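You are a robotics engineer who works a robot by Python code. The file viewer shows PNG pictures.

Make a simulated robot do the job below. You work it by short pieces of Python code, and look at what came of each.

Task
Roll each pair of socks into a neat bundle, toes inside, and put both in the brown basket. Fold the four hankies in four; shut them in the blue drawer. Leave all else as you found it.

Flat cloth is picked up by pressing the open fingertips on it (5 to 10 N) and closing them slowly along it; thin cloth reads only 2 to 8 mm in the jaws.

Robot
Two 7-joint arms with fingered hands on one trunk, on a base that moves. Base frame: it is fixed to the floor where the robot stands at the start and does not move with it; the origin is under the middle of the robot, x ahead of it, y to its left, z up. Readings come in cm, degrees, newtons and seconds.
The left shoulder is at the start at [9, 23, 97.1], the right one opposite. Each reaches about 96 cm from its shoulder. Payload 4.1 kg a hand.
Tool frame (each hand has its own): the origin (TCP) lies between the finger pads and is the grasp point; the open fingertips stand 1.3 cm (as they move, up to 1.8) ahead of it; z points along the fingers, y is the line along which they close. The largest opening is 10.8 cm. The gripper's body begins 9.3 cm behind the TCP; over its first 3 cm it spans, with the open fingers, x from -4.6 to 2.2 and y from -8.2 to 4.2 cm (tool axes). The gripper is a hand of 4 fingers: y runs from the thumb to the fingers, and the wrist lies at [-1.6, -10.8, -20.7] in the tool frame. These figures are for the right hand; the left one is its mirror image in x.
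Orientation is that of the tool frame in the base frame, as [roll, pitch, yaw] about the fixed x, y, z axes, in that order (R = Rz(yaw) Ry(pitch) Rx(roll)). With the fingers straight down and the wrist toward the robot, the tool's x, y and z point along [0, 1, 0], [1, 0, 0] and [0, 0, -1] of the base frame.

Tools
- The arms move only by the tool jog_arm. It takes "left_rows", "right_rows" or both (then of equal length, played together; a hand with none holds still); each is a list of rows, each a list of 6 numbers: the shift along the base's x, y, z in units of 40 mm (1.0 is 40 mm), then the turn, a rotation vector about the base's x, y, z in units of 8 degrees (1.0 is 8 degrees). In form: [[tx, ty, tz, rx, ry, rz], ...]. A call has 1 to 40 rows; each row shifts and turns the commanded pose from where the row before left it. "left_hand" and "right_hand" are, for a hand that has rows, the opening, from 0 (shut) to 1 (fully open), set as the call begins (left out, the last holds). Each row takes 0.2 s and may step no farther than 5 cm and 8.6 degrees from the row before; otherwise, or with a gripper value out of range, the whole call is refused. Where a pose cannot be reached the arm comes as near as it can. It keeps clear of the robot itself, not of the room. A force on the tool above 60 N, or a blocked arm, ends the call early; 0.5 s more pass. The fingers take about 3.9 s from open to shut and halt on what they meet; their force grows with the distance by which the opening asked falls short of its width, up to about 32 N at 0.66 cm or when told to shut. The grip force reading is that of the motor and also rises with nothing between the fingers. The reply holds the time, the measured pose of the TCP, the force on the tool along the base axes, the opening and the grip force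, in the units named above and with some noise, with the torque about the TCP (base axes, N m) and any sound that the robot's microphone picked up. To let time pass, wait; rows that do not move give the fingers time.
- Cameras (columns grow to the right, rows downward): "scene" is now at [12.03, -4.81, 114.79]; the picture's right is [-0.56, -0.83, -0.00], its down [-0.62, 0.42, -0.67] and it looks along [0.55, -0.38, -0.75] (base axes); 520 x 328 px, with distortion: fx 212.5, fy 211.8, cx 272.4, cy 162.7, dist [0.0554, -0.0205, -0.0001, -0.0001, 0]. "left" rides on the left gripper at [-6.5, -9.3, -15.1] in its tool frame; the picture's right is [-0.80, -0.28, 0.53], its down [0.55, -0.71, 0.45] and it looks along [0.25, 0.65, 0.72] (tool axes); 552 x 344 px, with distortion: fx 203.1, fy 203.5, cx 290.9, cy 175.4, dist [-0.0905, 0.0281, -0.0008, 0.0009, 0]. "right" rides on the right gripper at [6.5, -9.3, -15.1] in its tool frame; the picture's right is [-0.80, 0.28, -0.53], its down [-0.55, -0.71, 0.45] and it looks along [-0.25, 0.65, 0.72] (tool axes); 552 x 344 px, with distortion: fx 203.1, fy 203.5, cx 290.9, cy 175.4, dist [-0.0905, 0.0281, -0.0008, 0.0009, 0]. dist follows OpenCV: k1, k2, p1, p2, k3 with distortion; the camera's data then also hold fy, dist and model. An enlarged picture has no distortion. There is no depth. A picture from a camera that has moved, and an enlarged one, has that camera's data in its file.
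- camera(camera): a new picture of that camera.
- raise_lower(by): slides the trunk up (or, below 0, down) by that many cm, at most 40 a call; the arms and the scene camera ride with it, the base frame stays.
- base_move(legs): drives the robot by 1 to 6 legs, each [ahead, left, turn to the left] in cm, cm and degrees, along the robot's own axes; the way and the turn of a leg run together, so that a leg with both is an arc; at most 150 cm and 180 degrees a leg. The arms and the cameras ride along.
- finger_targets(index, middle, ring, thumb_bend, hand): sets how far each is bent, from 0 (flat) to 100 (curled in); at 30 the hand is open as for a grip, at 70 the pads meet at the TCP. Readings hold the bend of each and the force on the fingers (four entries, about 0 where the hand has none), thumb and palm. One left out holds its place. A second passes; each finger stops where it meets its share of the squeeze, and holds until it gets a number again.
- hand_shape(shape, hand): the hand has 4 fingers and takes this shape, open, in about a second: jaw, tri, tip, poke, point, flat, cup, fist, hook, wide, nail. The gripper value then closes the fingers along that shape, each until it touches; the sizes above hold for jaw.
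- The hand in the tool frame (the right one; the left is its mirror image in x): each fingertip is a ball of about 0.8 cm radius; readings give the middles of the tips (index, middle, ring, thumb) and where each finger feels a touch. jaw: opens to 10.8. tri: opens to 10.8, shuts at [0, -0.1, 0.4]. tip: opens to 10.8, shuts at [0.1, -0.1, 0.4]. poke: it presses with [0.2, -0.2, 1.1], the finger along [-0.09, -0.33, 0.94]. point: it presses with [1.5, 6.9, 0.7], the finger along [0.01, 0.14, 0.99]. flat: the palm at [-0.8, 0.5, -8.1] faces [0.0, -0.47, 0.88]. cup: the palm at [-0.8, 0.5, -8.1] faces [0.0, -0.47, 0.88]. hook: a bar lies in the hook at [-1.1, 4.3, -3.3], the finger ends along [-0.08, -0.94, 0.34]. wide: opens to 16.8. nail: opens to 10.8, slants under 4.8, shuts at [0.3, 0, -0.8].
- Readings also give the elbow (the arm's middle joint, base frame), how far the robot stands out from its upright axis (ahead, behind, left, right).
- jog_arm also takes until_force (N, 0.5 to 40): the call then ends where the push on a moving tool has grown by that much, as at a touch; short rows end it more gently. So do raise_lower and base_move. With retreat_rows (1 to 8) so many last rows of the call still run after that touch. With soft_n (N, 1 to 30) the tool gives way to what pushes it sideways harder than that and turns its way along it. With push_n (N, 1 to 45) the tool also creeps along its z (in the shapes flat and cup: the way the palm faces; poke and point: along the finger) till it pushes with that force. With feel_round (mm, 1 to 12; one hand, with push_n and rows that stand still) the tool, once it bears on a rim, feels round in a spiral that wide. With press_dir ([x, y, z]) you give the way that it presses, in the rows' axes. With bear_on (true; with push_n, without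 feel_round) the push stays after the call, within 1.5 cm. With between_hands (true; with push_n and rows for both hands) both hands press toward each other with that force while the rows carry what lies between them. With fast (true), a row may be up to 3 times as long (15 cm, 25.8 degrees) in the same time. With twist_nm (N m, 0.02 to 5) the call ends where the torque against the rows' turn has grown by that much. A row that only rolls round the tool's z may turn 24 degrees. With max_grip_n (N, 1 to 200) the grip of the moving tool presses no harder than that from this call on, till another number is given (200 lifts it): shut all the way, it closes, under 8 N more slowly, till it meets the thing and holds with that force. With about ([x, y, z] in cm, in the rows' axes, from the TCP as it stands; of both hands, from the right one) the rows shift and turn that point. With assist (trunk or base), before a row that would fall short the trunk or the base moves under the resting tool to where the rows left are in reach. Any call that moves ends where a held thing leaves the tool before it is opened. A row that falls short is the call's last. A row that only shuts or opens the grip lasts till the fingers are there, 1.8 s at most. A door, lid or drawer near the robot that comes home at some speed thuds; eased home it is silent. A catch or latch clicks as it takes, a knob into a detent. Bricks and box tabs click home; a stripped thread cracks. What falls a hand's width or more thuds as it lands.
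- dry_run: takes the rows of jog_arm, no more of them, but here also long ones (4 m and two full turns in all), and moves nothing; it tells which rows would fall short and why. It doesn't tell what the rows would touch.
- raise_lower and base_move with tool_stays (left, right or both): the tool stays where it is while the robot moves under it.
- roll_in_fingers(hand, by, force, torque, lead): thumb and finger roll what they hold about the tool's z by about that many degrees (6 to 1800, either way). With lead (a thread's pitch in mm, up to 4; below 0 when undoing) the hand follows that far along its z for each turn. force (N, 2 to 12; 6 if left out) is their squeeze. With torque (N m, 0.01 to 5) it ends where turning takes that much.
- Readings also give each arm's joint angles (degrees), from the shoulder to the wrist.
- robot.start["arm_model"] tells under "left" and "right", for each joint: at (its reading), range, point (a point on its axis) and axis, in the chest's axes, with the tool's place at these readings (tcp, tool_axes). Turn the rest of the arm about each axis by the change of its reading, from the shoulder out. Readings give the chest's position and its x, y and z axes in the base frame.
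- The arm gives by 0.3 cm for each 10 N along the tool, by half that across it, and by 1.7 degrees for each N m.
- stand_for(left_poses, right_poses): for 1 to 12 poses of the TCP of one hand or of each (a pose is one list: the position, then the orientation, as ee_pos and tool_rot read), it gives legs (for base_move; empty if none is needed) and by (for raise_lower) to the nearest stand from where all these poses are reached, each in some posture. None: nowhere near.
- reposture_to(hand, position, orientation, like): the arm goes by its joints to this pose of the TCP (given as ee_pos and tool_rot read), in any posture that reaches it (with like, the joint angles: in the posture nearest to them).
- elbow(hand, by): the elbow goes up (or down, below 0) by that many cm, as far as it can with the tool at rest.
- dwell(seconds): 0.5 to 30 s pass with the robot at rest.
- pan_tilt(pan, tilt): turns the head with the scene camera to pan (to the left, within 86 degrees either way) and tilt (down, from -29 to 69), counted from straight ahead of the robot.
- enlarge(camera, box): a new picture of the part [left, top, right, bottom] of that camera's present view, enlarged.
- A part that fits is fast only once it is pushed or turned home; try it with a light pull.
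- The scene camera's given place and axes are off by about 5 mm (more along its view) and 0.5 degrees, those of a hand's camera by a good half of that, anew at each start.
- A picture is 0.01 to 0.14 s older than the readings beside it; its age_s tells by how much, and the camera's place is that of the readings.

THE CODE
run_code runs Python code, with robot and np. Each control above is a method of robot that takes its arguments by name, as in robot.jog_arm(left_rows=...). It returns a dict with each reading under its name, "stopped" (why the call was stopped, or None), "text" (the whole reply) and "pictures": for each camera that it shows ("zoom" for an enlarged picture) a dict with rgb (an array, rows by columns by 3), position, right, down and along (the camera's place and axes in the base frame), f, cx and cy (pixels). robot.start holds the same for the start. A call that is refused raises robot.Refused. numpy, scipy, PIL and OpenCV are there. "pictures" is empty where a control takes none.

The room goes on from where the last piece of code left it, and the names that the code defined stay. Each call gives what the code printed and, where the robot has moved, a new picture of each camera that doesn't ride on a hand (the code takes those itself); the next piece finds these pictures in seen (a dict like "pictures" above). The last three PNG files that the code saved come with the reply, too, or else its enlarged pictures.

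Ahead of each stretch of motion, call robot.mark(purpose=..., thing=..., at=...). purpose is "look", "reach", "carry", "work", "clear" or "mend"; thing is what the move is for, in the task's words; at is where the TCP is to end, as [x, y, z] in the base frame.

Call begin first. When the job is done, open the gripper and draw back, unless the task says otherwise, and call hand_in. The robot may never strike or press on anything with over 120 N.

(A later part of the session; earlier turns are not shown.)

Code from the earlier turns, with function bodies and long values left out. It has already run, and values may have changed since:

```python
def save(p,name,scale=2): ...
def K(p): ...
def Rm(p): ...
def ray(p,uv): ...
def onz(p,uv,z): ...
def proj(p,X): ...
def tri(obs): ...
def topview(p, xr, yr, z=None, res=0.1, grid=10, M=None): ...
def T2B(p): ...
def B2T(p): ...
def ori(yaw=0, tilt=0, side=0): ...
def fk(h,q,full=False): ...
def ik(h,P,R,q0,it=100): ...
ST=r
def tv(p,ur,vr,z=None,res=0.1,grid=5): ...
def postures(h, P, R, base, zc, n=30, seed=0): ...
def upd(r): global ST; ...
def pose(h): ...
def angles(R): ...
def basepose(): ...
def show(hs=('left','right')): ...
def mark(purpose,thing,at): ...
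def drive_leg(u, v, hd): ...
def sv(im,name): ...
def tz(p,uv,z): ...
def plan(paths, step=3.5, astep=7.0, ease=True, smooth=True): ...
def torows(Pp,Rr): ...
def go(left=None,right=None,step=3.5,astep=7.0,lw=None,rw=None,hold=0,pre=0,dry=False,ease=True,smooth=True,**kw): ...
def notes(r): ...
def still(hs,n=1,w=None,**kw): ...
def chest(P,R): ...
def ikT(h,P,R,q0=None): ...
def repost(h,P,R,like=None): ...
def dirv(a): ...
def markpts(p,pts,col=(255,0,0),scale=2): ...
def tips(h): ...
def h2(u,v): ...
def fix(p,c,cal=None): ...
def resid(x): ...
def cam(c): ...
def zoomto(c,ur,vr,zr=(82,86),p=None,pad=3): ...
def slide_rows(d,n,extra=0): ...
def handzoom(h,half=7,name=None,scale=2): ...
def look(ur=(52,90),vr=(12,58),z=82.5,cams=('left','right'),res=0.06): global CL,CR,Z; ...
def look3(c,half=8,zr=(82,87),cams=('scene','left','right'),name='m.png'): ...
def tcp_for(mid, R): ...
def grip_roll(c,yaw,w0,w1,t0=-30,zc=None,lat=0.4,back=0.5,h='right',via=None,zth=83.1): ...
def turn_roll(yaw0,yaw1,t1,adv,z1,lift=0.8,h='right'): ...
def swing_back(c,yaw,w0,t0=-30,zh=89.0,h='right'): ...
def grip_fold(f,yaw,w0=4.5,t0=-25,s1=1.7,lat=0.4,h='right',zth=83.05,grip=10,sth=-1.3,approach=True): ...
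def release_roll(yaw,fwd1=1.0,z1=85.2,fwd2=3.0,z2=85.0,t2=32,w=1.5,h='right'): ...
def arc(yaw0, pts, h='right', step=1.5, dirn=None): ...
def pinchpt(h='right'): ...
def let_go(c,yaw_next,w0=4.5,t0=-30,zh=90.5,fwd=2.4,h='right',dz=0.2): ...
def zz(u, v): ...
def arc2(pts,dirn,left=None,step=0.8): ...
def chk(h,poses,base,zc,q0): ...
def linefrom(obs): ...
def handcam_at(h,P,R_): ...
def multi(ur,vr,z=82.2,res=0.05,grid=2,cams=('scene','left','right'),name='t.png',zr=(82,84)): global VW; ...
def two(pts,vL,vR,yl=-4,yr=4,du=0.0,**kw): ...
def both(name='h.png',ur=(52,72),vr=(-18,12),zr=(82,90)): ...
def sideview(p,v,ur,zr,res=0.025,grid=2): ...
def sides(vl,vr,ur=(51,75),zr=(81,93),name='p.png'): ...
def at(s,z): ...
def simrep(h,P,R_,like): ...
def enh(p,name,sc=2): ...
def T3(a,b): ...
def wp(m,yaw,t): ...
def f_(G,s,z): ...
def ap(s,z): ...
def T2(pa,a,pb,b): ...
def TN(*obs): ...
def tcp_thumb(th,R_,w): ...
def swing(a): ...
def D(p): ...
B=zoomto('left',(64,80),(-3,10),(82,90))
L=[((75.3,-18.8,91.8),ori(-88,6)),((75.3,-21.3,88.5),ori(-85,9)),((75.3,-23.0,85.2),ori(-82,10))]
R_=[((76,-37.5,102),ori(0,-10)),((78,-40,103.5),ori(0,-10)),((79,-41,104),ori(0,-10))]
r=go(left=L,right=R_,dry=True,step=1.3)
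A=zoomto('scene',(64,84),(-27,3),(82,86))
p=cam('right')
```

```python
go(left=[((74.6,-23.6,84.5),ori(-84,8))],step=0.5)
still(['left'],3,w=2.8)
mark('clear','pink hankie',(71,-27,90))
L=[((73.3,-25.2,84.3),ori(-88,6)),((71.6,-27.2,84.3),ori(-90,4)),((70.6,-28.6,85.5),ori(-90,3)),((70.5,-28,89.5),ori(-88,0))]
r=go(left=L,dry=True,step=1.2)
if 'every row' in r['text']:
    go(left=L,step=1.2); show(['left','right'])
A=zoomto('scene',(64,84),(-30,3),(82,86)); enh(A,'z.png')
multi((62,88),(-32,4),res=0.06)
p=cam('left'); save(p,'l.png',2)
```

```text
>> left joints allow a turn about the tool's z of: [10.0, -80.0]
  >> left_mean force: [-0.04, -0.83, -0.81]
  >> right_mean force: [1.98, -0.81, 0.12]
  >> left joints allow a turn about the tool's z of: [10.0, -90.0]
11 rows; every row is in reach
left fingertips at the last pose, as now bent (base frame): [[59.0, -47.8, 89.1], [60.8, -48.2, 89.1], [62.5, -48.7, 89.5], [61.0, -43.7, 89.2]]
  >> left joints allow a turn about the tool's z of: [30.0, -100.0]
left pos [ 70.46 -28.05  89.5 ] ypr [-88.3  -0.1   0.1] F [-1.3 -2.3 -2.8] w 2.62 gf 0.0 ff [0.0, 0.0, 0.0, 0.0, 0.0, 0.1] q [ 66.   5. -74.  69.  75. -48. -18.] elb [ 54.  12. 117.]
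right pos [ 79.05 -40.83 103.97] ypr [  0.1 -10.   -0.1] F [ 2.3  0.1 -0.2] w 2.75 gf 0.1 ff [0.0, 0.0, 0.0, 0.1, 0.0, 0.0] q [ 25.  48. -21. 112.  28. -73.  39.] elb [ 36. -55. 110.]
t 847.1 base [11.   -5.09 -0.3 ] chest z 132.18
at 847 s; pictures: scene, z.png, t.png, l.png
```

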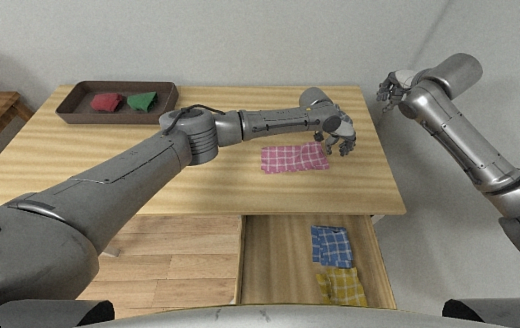

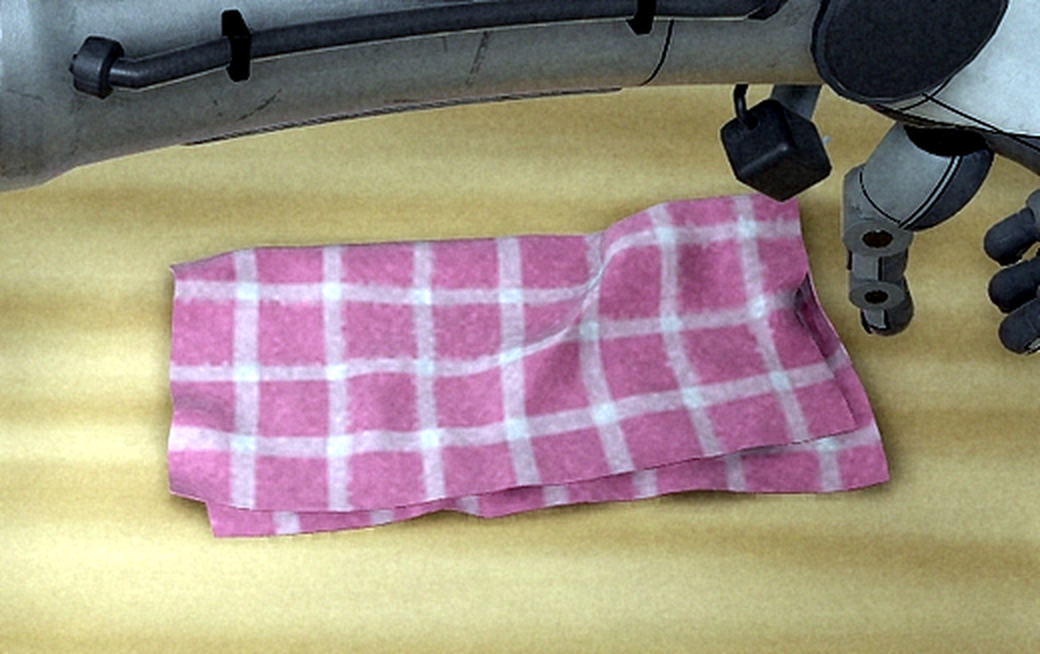

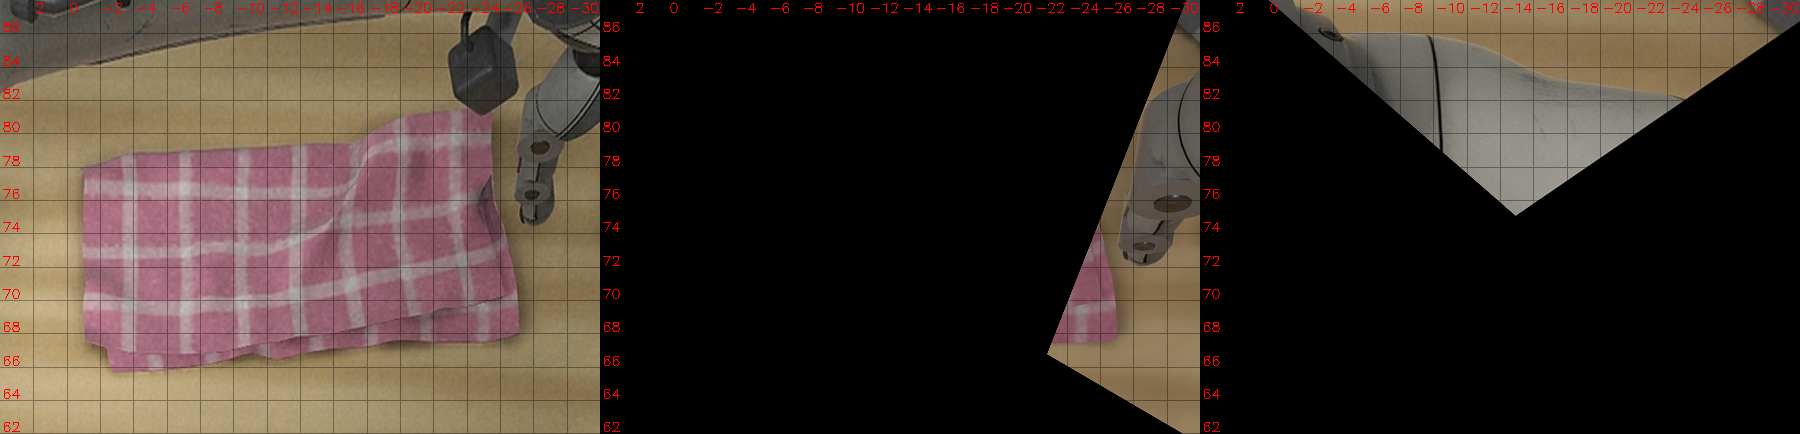

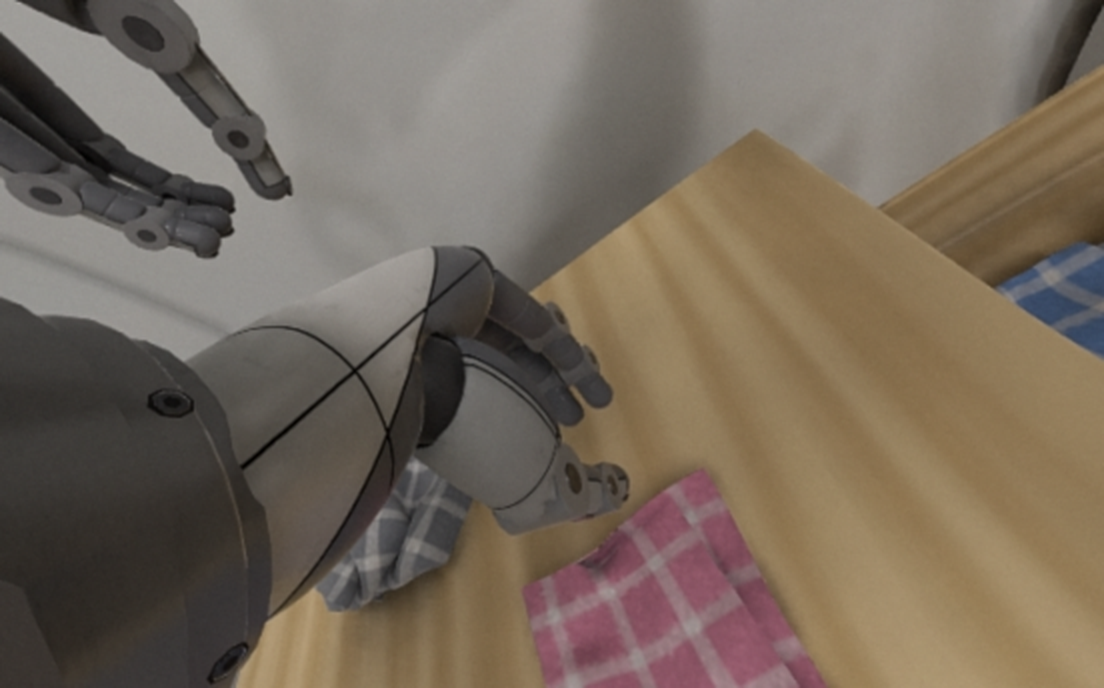

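```python
mark('reach','pink hankie',(74,-24.4,83.7))
L=[((73,-25.3,87.8),ori(-83,0.5)),((74.0,-24.4,85.3),ori(-81,0.6)),((74.0,-24.4,83.7),ori(-81,0.6))]
r=go(left=L,dry=True,step=1.5)
if 'every row' in r['text']:
    go(left=L,step=1.5,lw=4.1); print(tips('left'))
    still(['left'],4,push_n=7); show(['left'])
    A=zoomto('scene',(64,84),(-30,-14),(82,86)); enh(A,'z.png')
    p=cam('left'); save(p,'l.png',2)
```

```text
7 rows; every row is in reach
left fingertips at the last pose, as now bent (base frame): [[63.6, -45.4, 83.2], [65.5, -45.6, 83.2], [67.2, -45.9, 83.7], [65.1, -41.1, 83.4]]
  >> left joints allow a turn about the tool's z of: [20.0, -90.0]
[[ 73.59 -27.25  83.14]
 [ 75.49 -26.94  83.24]
 [ 77.19 -26.8   83.5 ]
 [ 73.75 -21.53  83.36]]
  >> left_mean force: [-0.22, -0.84, 1.29]
  >> left_touch: [[-1.26, 2.92, 1.25], -, -, -]
  >> right_mean force: [2.33, -0.85, -0.19]
  >> left joints allow a turn about the tool's z of: [20.0, -90.0]
left pos [ 74.02 -24.4   83.27] ypr [-81.    0.5   0. ] F [0.9 0.5 2.6] w 3.86 gf 0.0 ff [1.8, 0.0, 0.1, 0.0, 0.0, 0.0] q [ 62.   4. -74.  59.  74. -43. -21.] elb [ 52.  12. 114.]
t 850.0 base [11.   -5.09 -0.3 ] chest z 132.19
at 850 s; pictures: scene, z.png, l.png
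```

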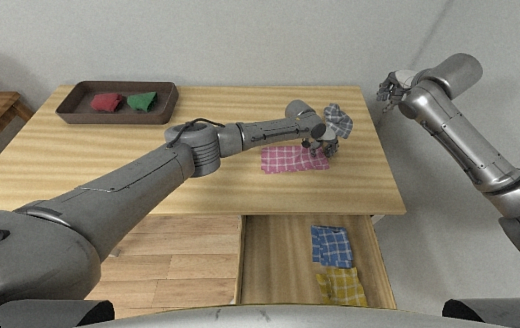

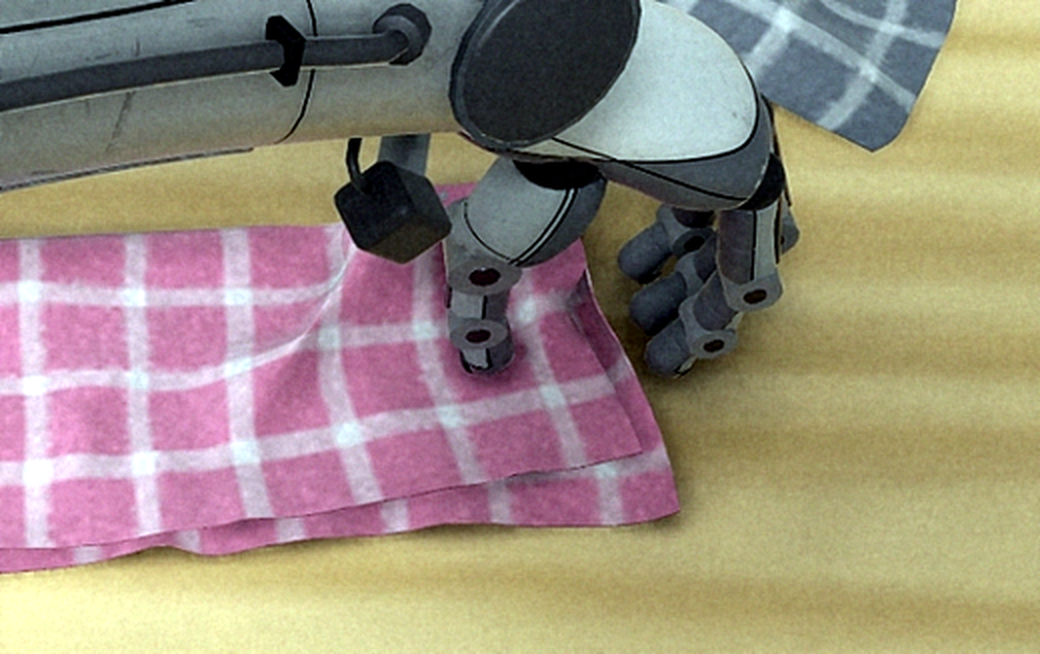

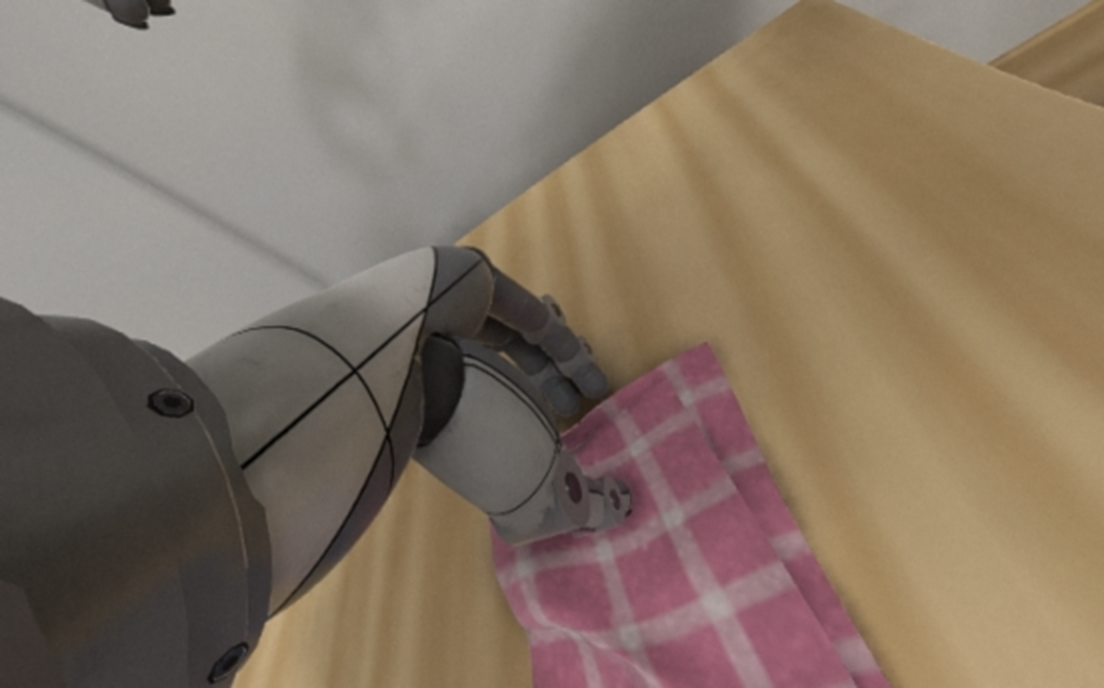

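```python
r=upd(robot.jog_arm(left_rows=slide_rows(1.3*dirv(99),6,3),left_hand=0,push_n=7,max_grip_n=10)); notes(r); show(['left'])
mark('work','pink hankie',(71.9,-5.2,85.3))
P,_=pose('left')
go(left=[((73.7,P[1]+1.2,85.2),ori(-81,-2)),((73.5,P[1]+3,86.8),ori(-82,-5))],step=1.2); show(['left'])
A=zoomto('scene',(64,84),(-30,-14),(82,86)); enh(A,'y.png')
if ST['left_gripper_force']>7:
    L=[((73.1,-16.3,89.9),ori(-84,-13)),((72.7,-12.3,90.6),ori(-86,-22)),((72.3,-8,88.5),ori(-88,-32)),((71.9,-5.3,85.4),ori(-90,-39))]
    r=go(left=L,dry=True,step=1.7)
    if 'every row' in r['text']:
        go(left=L,step=1.7); show(['left'])
        A=zoomto('scene',(62,82),(-18,2),(82,88)); enh(A,'z.png')
        multi((60,84),(-20,4),res=0.05,cams=('scene','left'))
```

```text
>> left_mean force: [-0.96, -4.08, 7.45]
  >> left_touch: [-, [1.46, 0.44, 1.34], -, -]
  >> right_mean force: [2.32, -0.85, -0.18]
  >> left joints allow a turn about the tool's z of: [20.0, -90.0]
left pos [ 73.82 -23.16  83.33] ypr [-81.    0.6   0. ] F [-0.1 -3.9  7.3] w 0.0 gf 10.7 ff [0.0, 1.3, 0.1, 0.0, 0.0, 0.1] q [ 61.   6. -74.  62.  73. -43. -20.] elb [ 53.  13. 114.]
t 852.3 base [11.   -5.09 -0.3 ] chest z 132.18
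  >> left joints allow a turn about the tool's z of: [40.0, -110.0]
left pos [ 73.4  -20.07  86.39] ypr [-81.8  -5.    0.3] F [ 0.  -1.6 -2.1] w 0.0 gf 10.0 ff [0.1, 0.0, 0.0, 0.0, 0.1, 0.0] q [ 58.  15. -71.  75.  72. -42. -19.] elb [ 53.  20. 113.]
t 853.9 base [11.   -5.09 -0.3 ] chest z 132.18
12 rows; every row is in reach
left fingertips at the last pose, as now bent (base frame): [[66.8, -24.9, 85.3], [68.6, -25.5, 85.3], [70.5, -25.3, 85.4], [67.9, -23.8, 84.4]]
  >> left joints allow a turn about the tool's z of: [110.0, -40.0]
left pos [72.04 -5.28 85.31] ypr [-89.8 -39.1  -0.3] F [-1.1 -1.8 -0.7] w 0.0 gf 10.1 ff [0.0, 0.1, 0.0, 0.0, 0.0, 0.0] q [ 37.  26. -40.  69. 119. -57. -86.] elb [ 44.  31. 106.]
t 857.6 base [11.   -5.09 -0.3 ] chest z 132.17
at 859 s; pictures: scene, y.png, z.png, t.png
```

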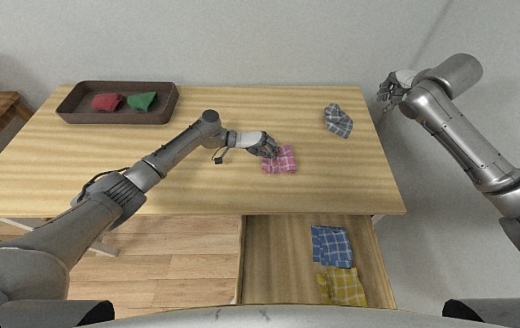

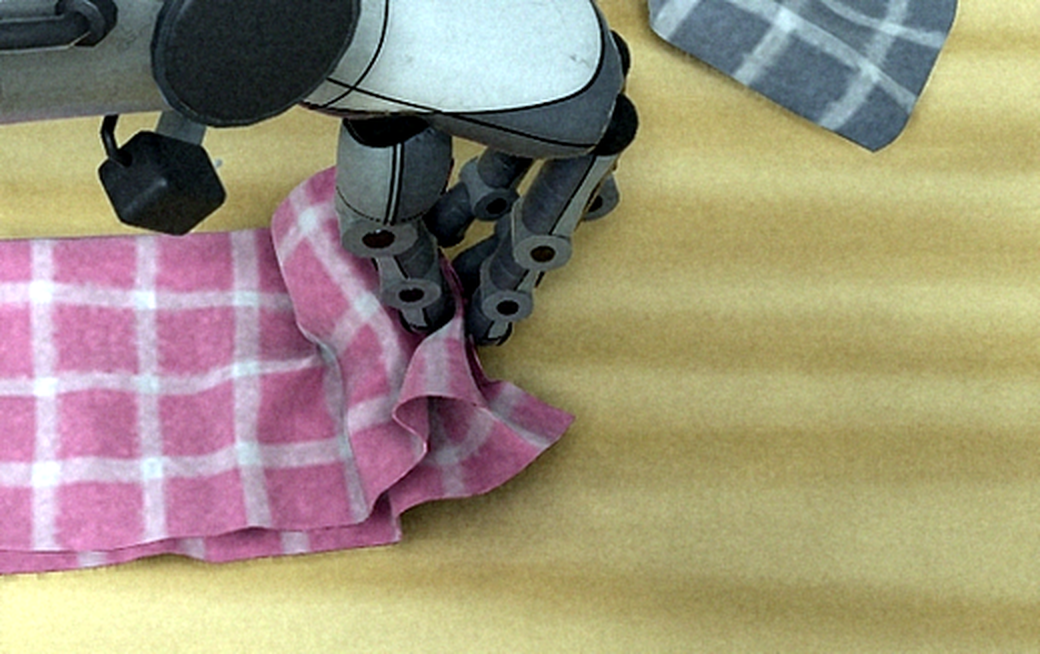

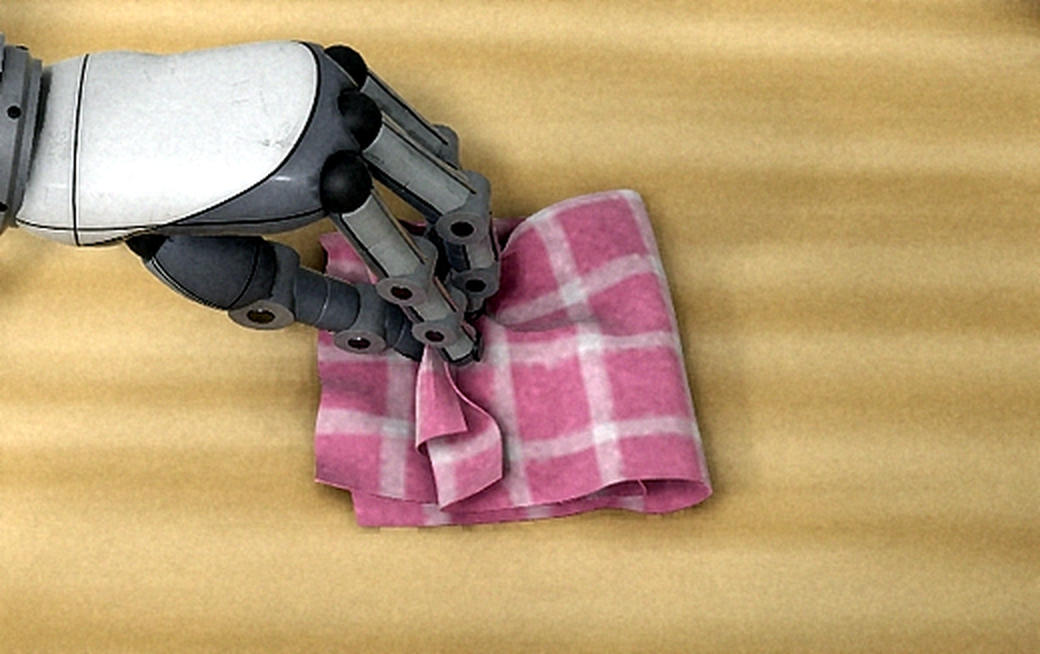

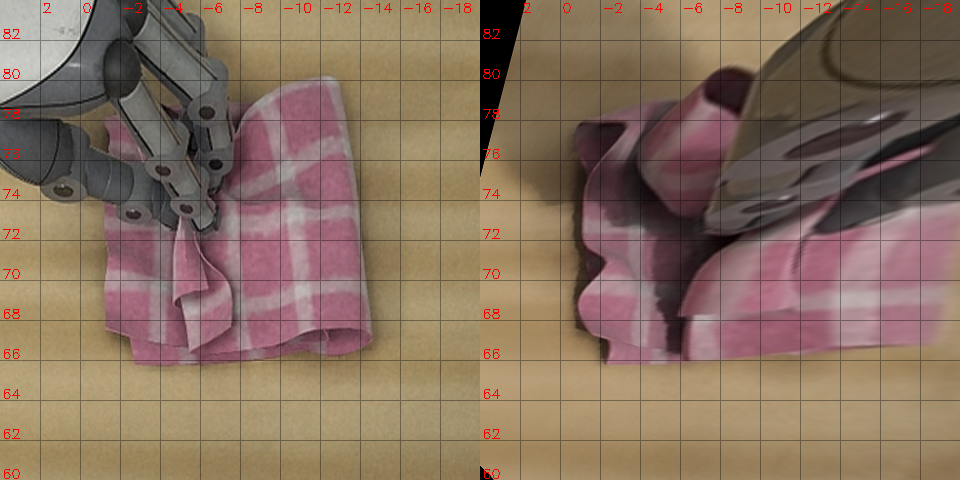

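```python
go(left=[((71.9,-4.8,85.1),ori(-90,-38))],step=0.6)
still(['left'],3,w=2.8)
mark('clear','pink hankie',(72,1,89.5))
go(left=[((71.6,-3.4,84.75),ori(-90,-32)),((71.3,-0.9,84.55),ori(-90,-28)),((71.3,1.1,85.8),ori(-90,-25)),((72,1.5,89.5),ori(-85,-18))],step=1.2)
show(['left'])
A=zoomto('scene',(62,82),(-18,2),(82,88)); enh(A,'z.png')
multi((60,84),(-20,4),res=0.05,cams=('scene','left'))
B=zoomto('left',(64,80),(-15,0),(82,85)); enh(B,'l.png')
```

```text
>> left joints allow a turn about the tool's z of: [120.0, -30.0]
  >> left_mean force: [-0.33, -2.83, -0.99]
  >> right_mean force: [2.37, -1.72, 0.53]
  >> left joints allow a turn about the tool's z of: [120.0, -30.0]
  >> left joints allow a turn about the tool's z of: [150.0, -160.0]
left pos [71.92  1.43 89.52] ypr [-85.2 -18.1   0.1] F [-0.5 -0.4 -1.6] w 2.86 gf 0.0 ff [0.1, 0.1, 0.1, 0.1, 0.1, 0.1] q [ 43.  42. -54.  94.  99. -45. -51.] elb [ 45.  39. 113.]
t 864.0 base [11.   -5.09 -0.3 ] chest z 132.17
at 864 s; pictures: scene, z.png, t.png, l.png
```

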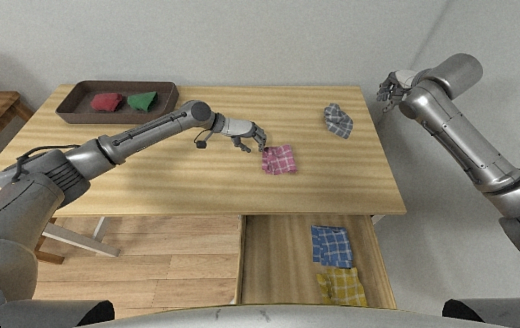

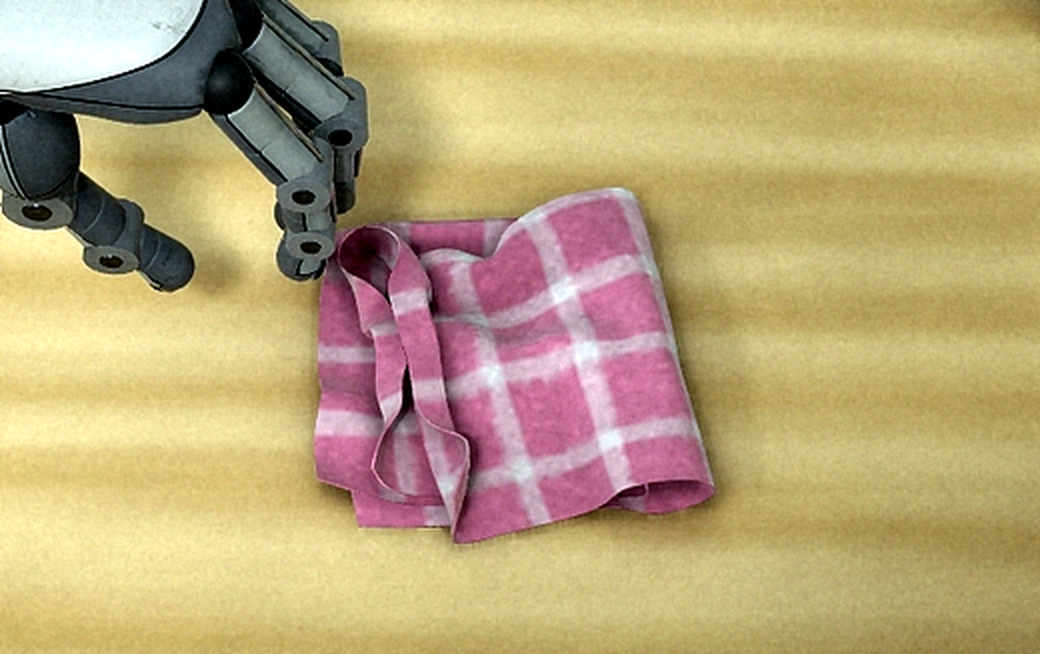

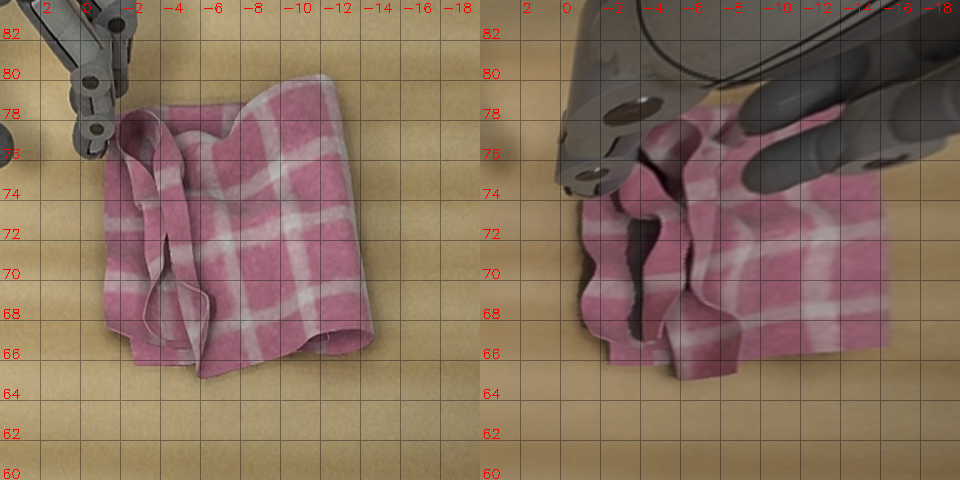

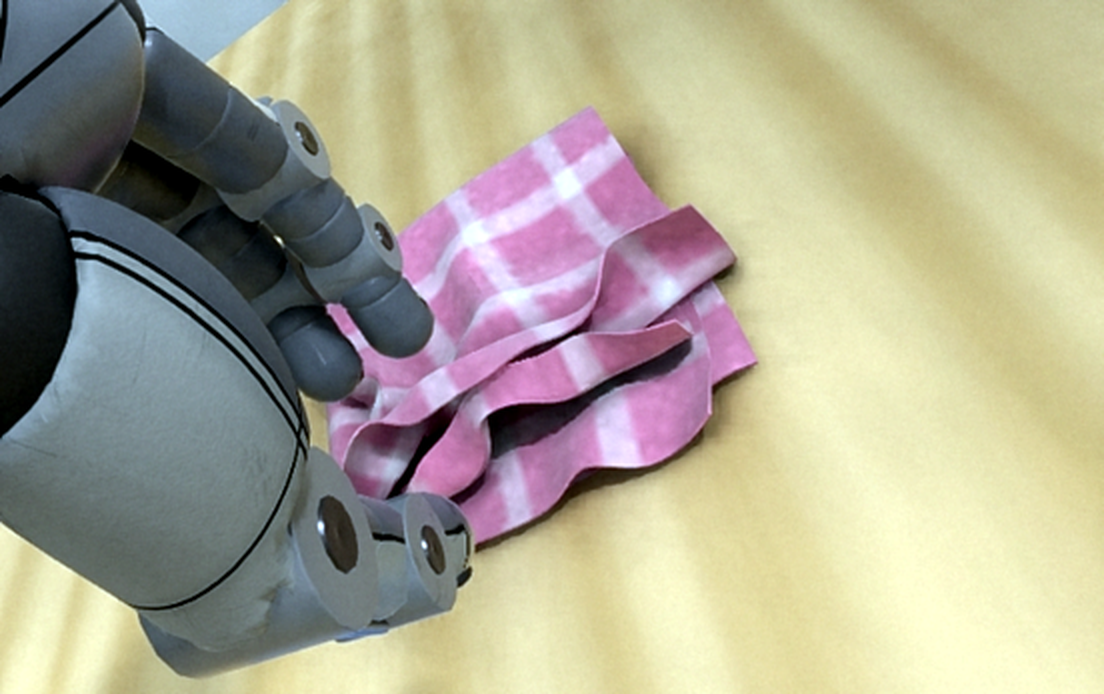

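```python
for a,b in [((458,545),(736,260)),((468,447),(690,207)),((358,525),(757,362)),((318,478),(711,412)),((712,490),(590,108)),((415,390),(567,335)),((395,297),(425,405)),((378,470),(680,322)),((372,330),(490,410))]:
    print(a,b,TN((A,a),(B,b)))
A2=zoomto('scene',(64,80),(-9,-1),(82,86)); enh(A2,'z.png')
C=zoomto('right',(64,81),(-14,0),(82,86)); enh(C,'r.png')
```

```text
(458, 545) (736, 260) (array([65.1, -6. , 82.1]), [0.04, 0.04])
(468, 447) (690, 207) (array([65.9, -6. , 85.2]), [0.92, 0.92])
(358, 525) (757, 362) (array([65.9, -2.7, 82. ]), [0.08, 0.08])
(318, 478) (711, 412) (array([67.2, -1.3, 82.7]), [0.1, 0.1])
(712, 490) (590, 108) (array([ 66.6, -14.5,  83.2]), [0.06, 0.06])
(415, 390) (567, 335) (array([69.7, -4.6, 84. ]), [0.25, 0.25])
(395, 297) (425, 405) (array([73.6, -3.9, 84.6]), [0.04, 0.04])
(378, 470) (680, 322) (array([66.9, -3.3, 83.7]), [0.12, 0.12])
(372, 330) (490, 410) (array([72.1, -3.1, 84.3]), [0.18, 0.18])
at 864 s; pictures: z.png, r.png
```

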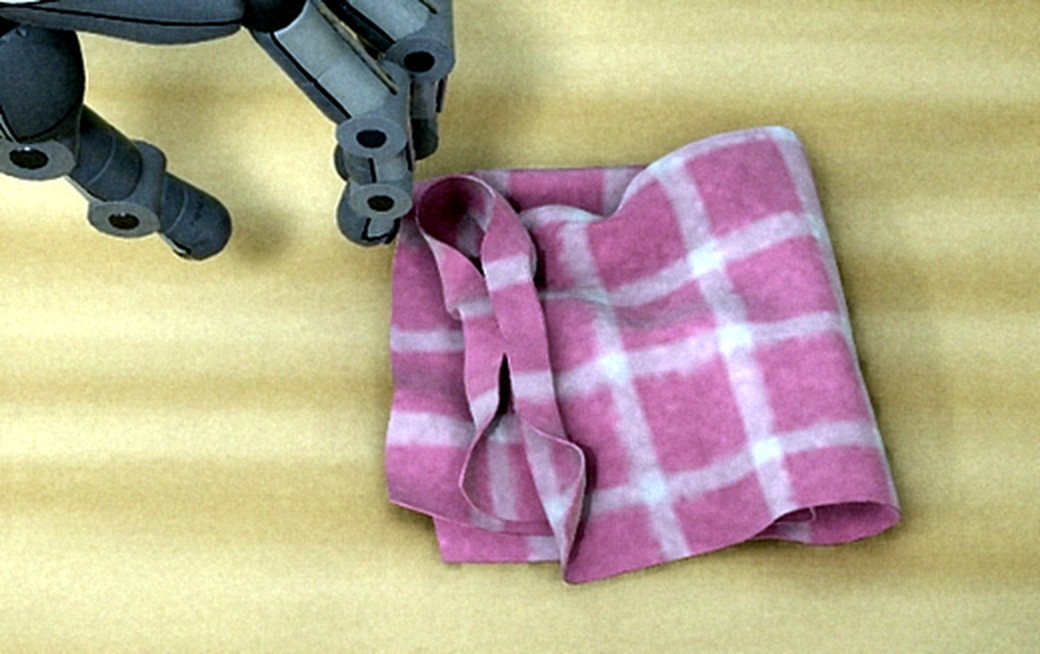

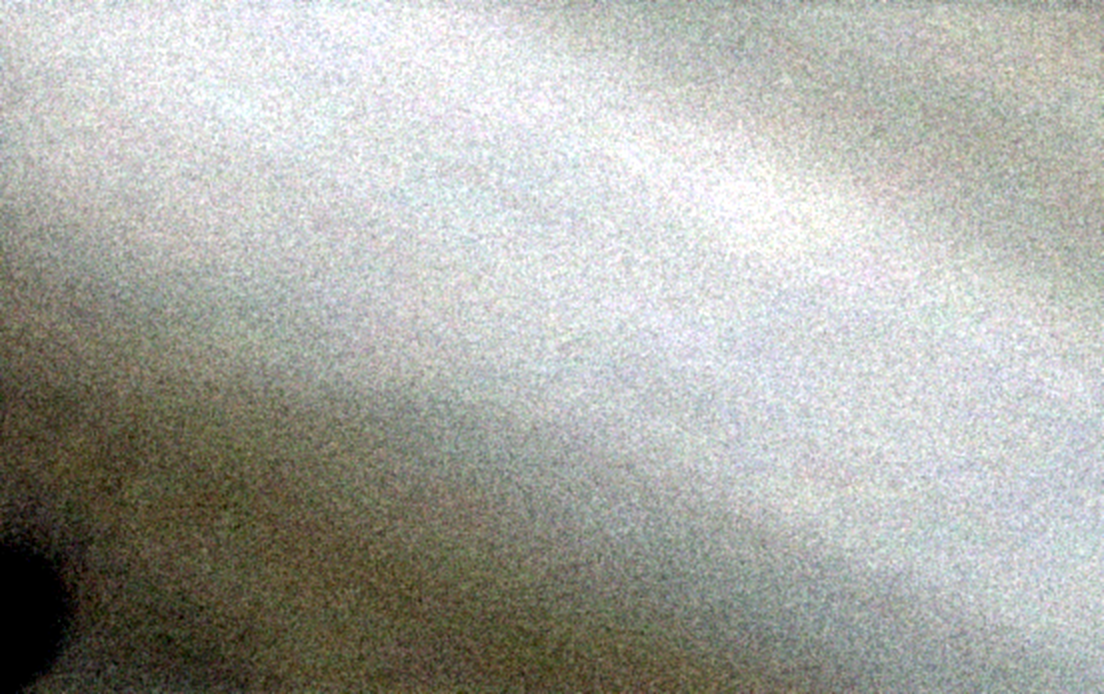

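```python
mark('work','pink hankie',(71.3,0,84.4))
L=[((71.6,-4,90),ori(-48,-8)),((71.3,-10,88.3),ori(-10,0)),((71.3,-10.8,86.0),ori(0,0))]
L2=[((71.3,-9,84.9),ori(0,0)),((71.3,-6,84.25),ori(0,0)),((71.3,-1.5,84.15),ori(0,0)),((71.3,0.8,84.6),ori(0,0)),((72,1.8,88),ori(0,0))]
r=go(left=L+L2,dry=True,step=2)
if 'every row' in r['text']:
    go(left=L,step=2.5,lw=7.2); print(tips('left'))
    go(left=L2,step=1.1); show(['left'])
    A=zoomto('scene',(62,82),(-18,2),(82,88)); enh(A,'z.png')
    multi((60,84),(-20,4),res=0.05,cams=('scene','left'))
    B=zoomto('left',(64,80),(-15,0),(82,85)); enh(B,'l.png')
```

```text
22 rows; every row is in reach
left fingertips at the last pose, as now bent (base frame): [[71.7, -19.0, 87.6], [72.3, -17.2, 87.6], [72.7, -15.5, 88.0], [67.7, -16.9, 87.7]]
  >> left joints allow a turn about the tool's z of: [160.0, -50.0]
[[ 75.72 -11.58  85.46]
 [ 75.7   -9.71  85.55]
 [ 75.77  -7.96  85.92]
 [ 67.14 -10.18  85.68]]
  >> left joints allow a turn about the tool's z of: [240.0, -70.0]
left pos [72.    1.79 88.07] ypr [-0.3 -0.1  0.2] F [-1.2 -1.6 -3.1] w 7.21 gf 0.1 ff [0.0, 0.1, 0.1, 0.0, 0.0, 0.0] q [ 30.  22. -52. 103.   4. -83.  62.] elb [ 40.  29. 102.]
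t 871.7 base [11.   -5.09 -0.3 ] chest z 132.15
at 872 s; pictures: scene, z.png, t.png, l.png
```

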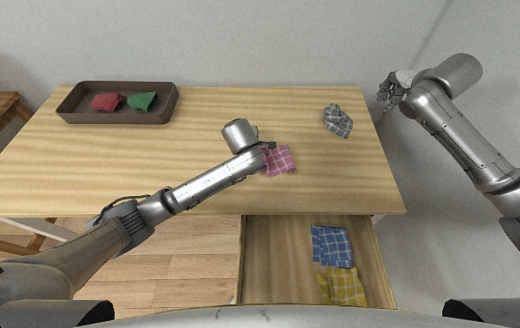

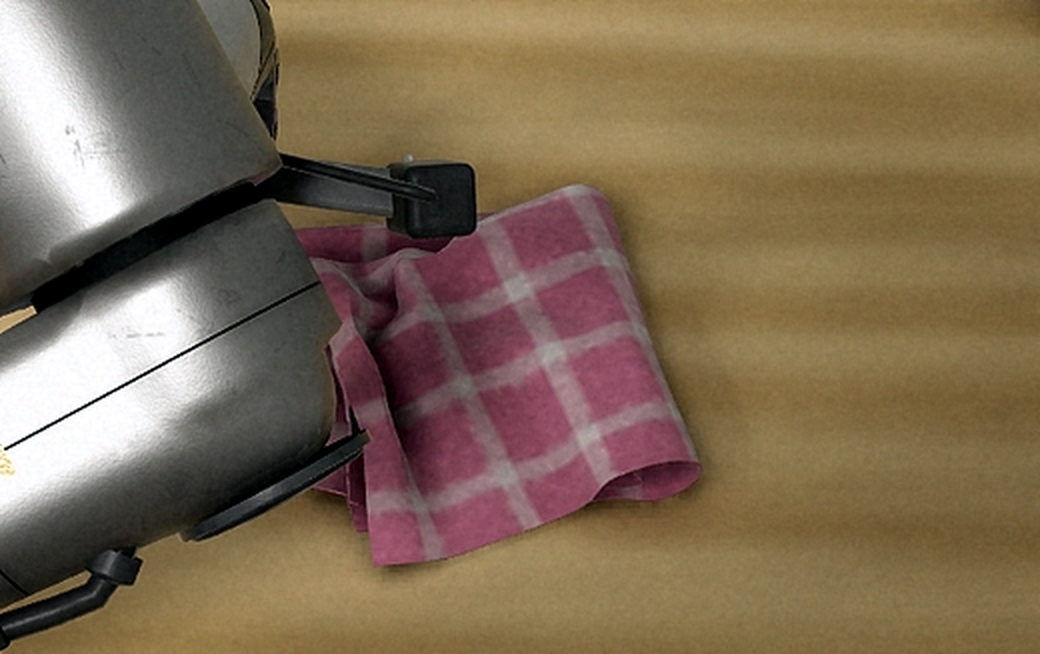

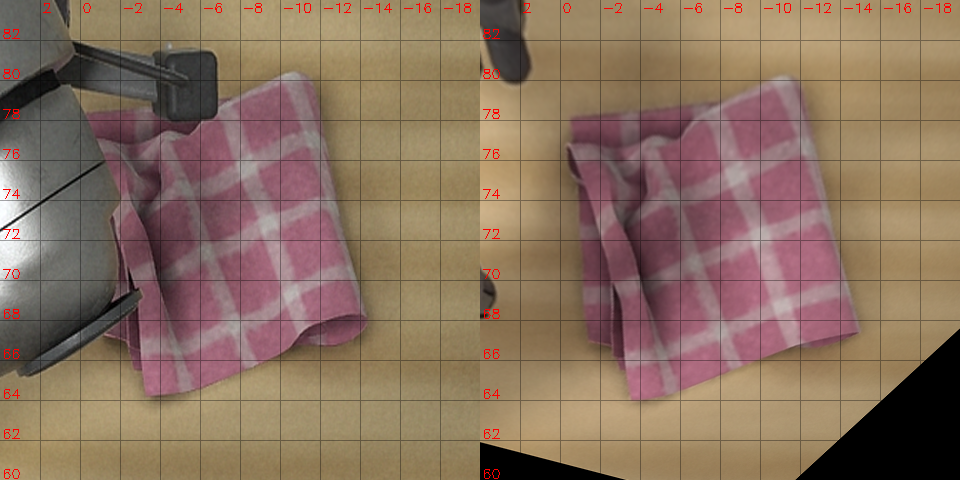

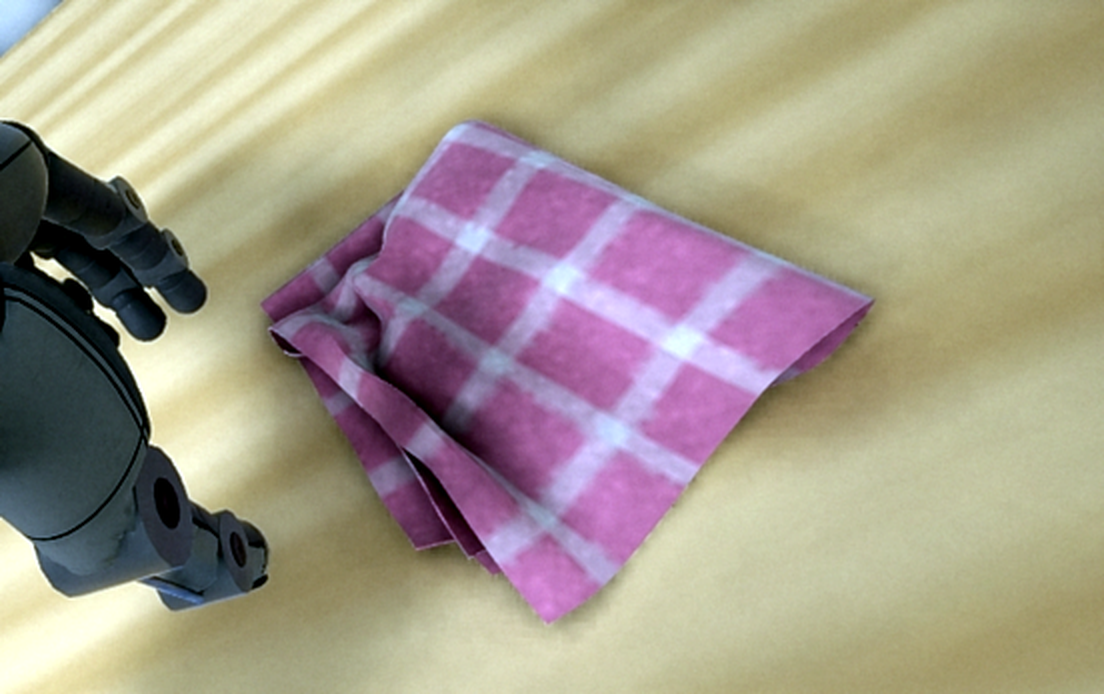

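```python
mark('reach','pink hankie',(76.7,-7,83.8))
L=[((75,-3.5,88.3),ori(5,-1)),((76.6,-6.8,86.5),ori(9,-1.2)),((76.7,-7.0,83.9),ori(9,-1.2))]
go(left=L,step=1.8,lw=5.3); print(tips('left'))
still(['left'],5,push_n=7); show(['left'])
B=zoomto('left',(68,82),(-14,0),(82,85)); enh(B,'l.png')
multi((60,84),(-20,4),res=0.05,cams=('scene','left'))
```

```text
>> left joints allow a turn about the tool's z of: [140.0, -60.0]
[[80.19 -7.36 83.5 ]
 [79.85 -5.52 83.57]
 [79.73 -3.7  83.9 ]
 [73.24 -7.29 83.44]]
  >> left_mean force: [-0.89, -0.35, 4.65]
  >> right_mean force: [1.99, -2.86, 0.31]
  >> left joints allow a turn about the tool's z of: [130.0, -60.0]
left pos [76.71 -7.   83.28] ypr [ 8.9 -1.  -0.2] F [0.  0.2 8.6] w 5.32 gf 0.0 ff [0.0, 0.0, 0.0, 0.1, 0.0, 0.0] q [ 36.   7. -55.  78.  -2. -78.  73.] elb [ 43.  18. 102.]
t 875.3 base [11.   -5.09 -0.3 ] chest z 132.17
at 875 s; pictures: scene, l.png, t.png
```

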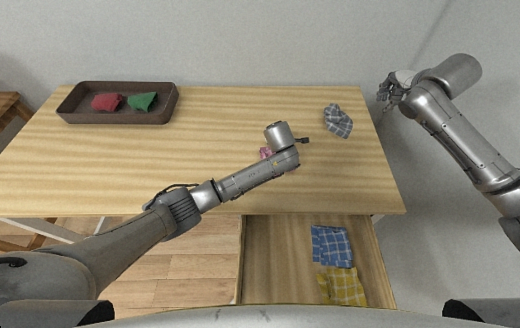

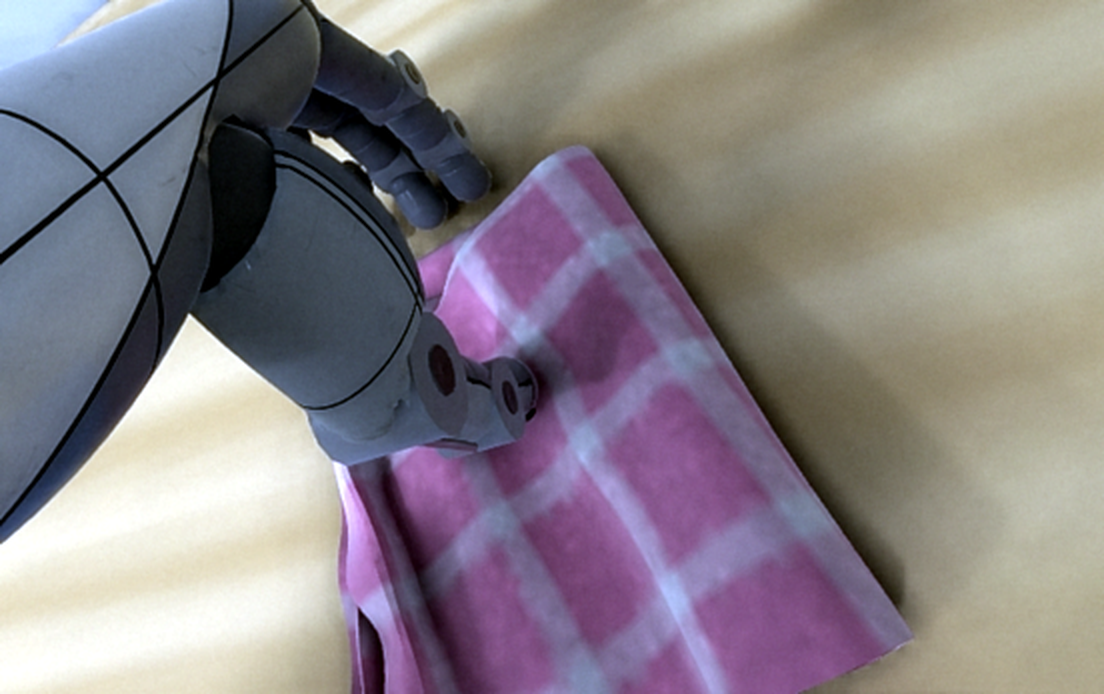

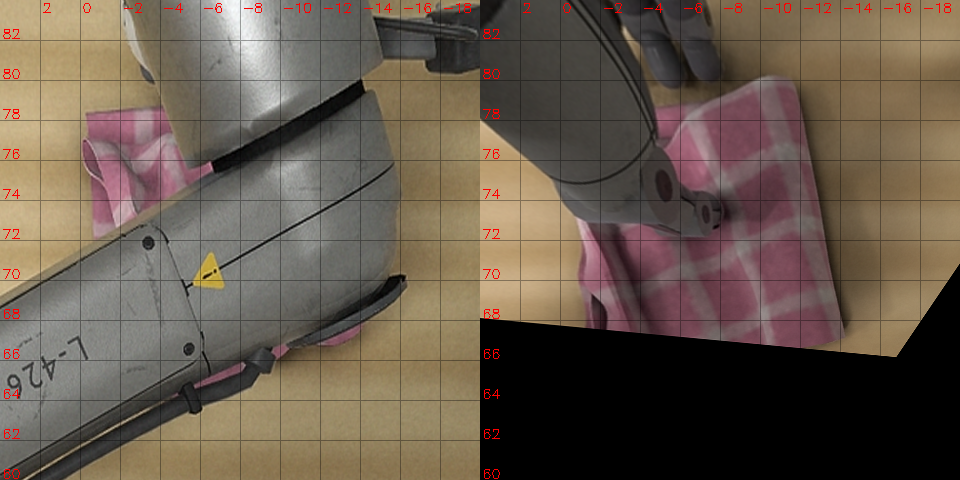

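```python
r=upd(robot.jog_arm(left_rows=slide_rows(2.1*dirv(189),8,3),left_hand=0,push_n=7,max_grip_n=10)); notes(r); show(['left'])
mark('carry','pink hankie',(43.3,-15,69.8))
P,_=pose('left')
go(left=[((P[0]-0.3,P[1],85.3),ori(7,-1)),((P[0]-1.0,P[1],87.3),ori(3,-2))],step=1.2); show(['left'])
B=zoomto('left',(64,80),(-15,0),(82,88)); enh(B,'l.png')
p=cam('scene'); save(p,'s.png',2)
p=cam('right'); save(p,'r.png',2)
```

```text
>> left_mean force: [1.23, -0.77, 8.13]
  >> right_mean force: [2.07, -2.4, 0.46]
  >> left joints allow a turn about the tool's z of: [150.0, -50.0]
left pos [74.67 -7.36 83.44] ypr [ 8.9 -1.4 -0.2] F [ 1.2 -0.9  7.4] w 0.0 gf 9.9 ff [0.1, 0.0, 0.0, 0.0, 0.1, 0.0] q [ 34.   7. -56.  81.  -5. -80.  74.] elb [ 41.  19. 101.]
t 878.0 base [11.   -5.09 -0.3 ] chest z 132.17
  >> left joints allow a turn about the tool's z of: [160.0, -60.0]
left pos [73.62 -7.35 86.9 ] ypr [ 3.2 -1.8 -0. ] F [ 0.2 -0.1 -2. ] w 0.0 gf 9.8 ff [0.0, 0.0, 0.0, 0.0, 0.0, 0.0] q [ 34.  10. -55.  90.  -3. -83.  68.] elb [ 42.  20. 101.]
t 879.7 base [11.   -5.09 -0.3 ] chest z 132.17
at 880 s; pictures: scene, l.png, s.png, r.png
```

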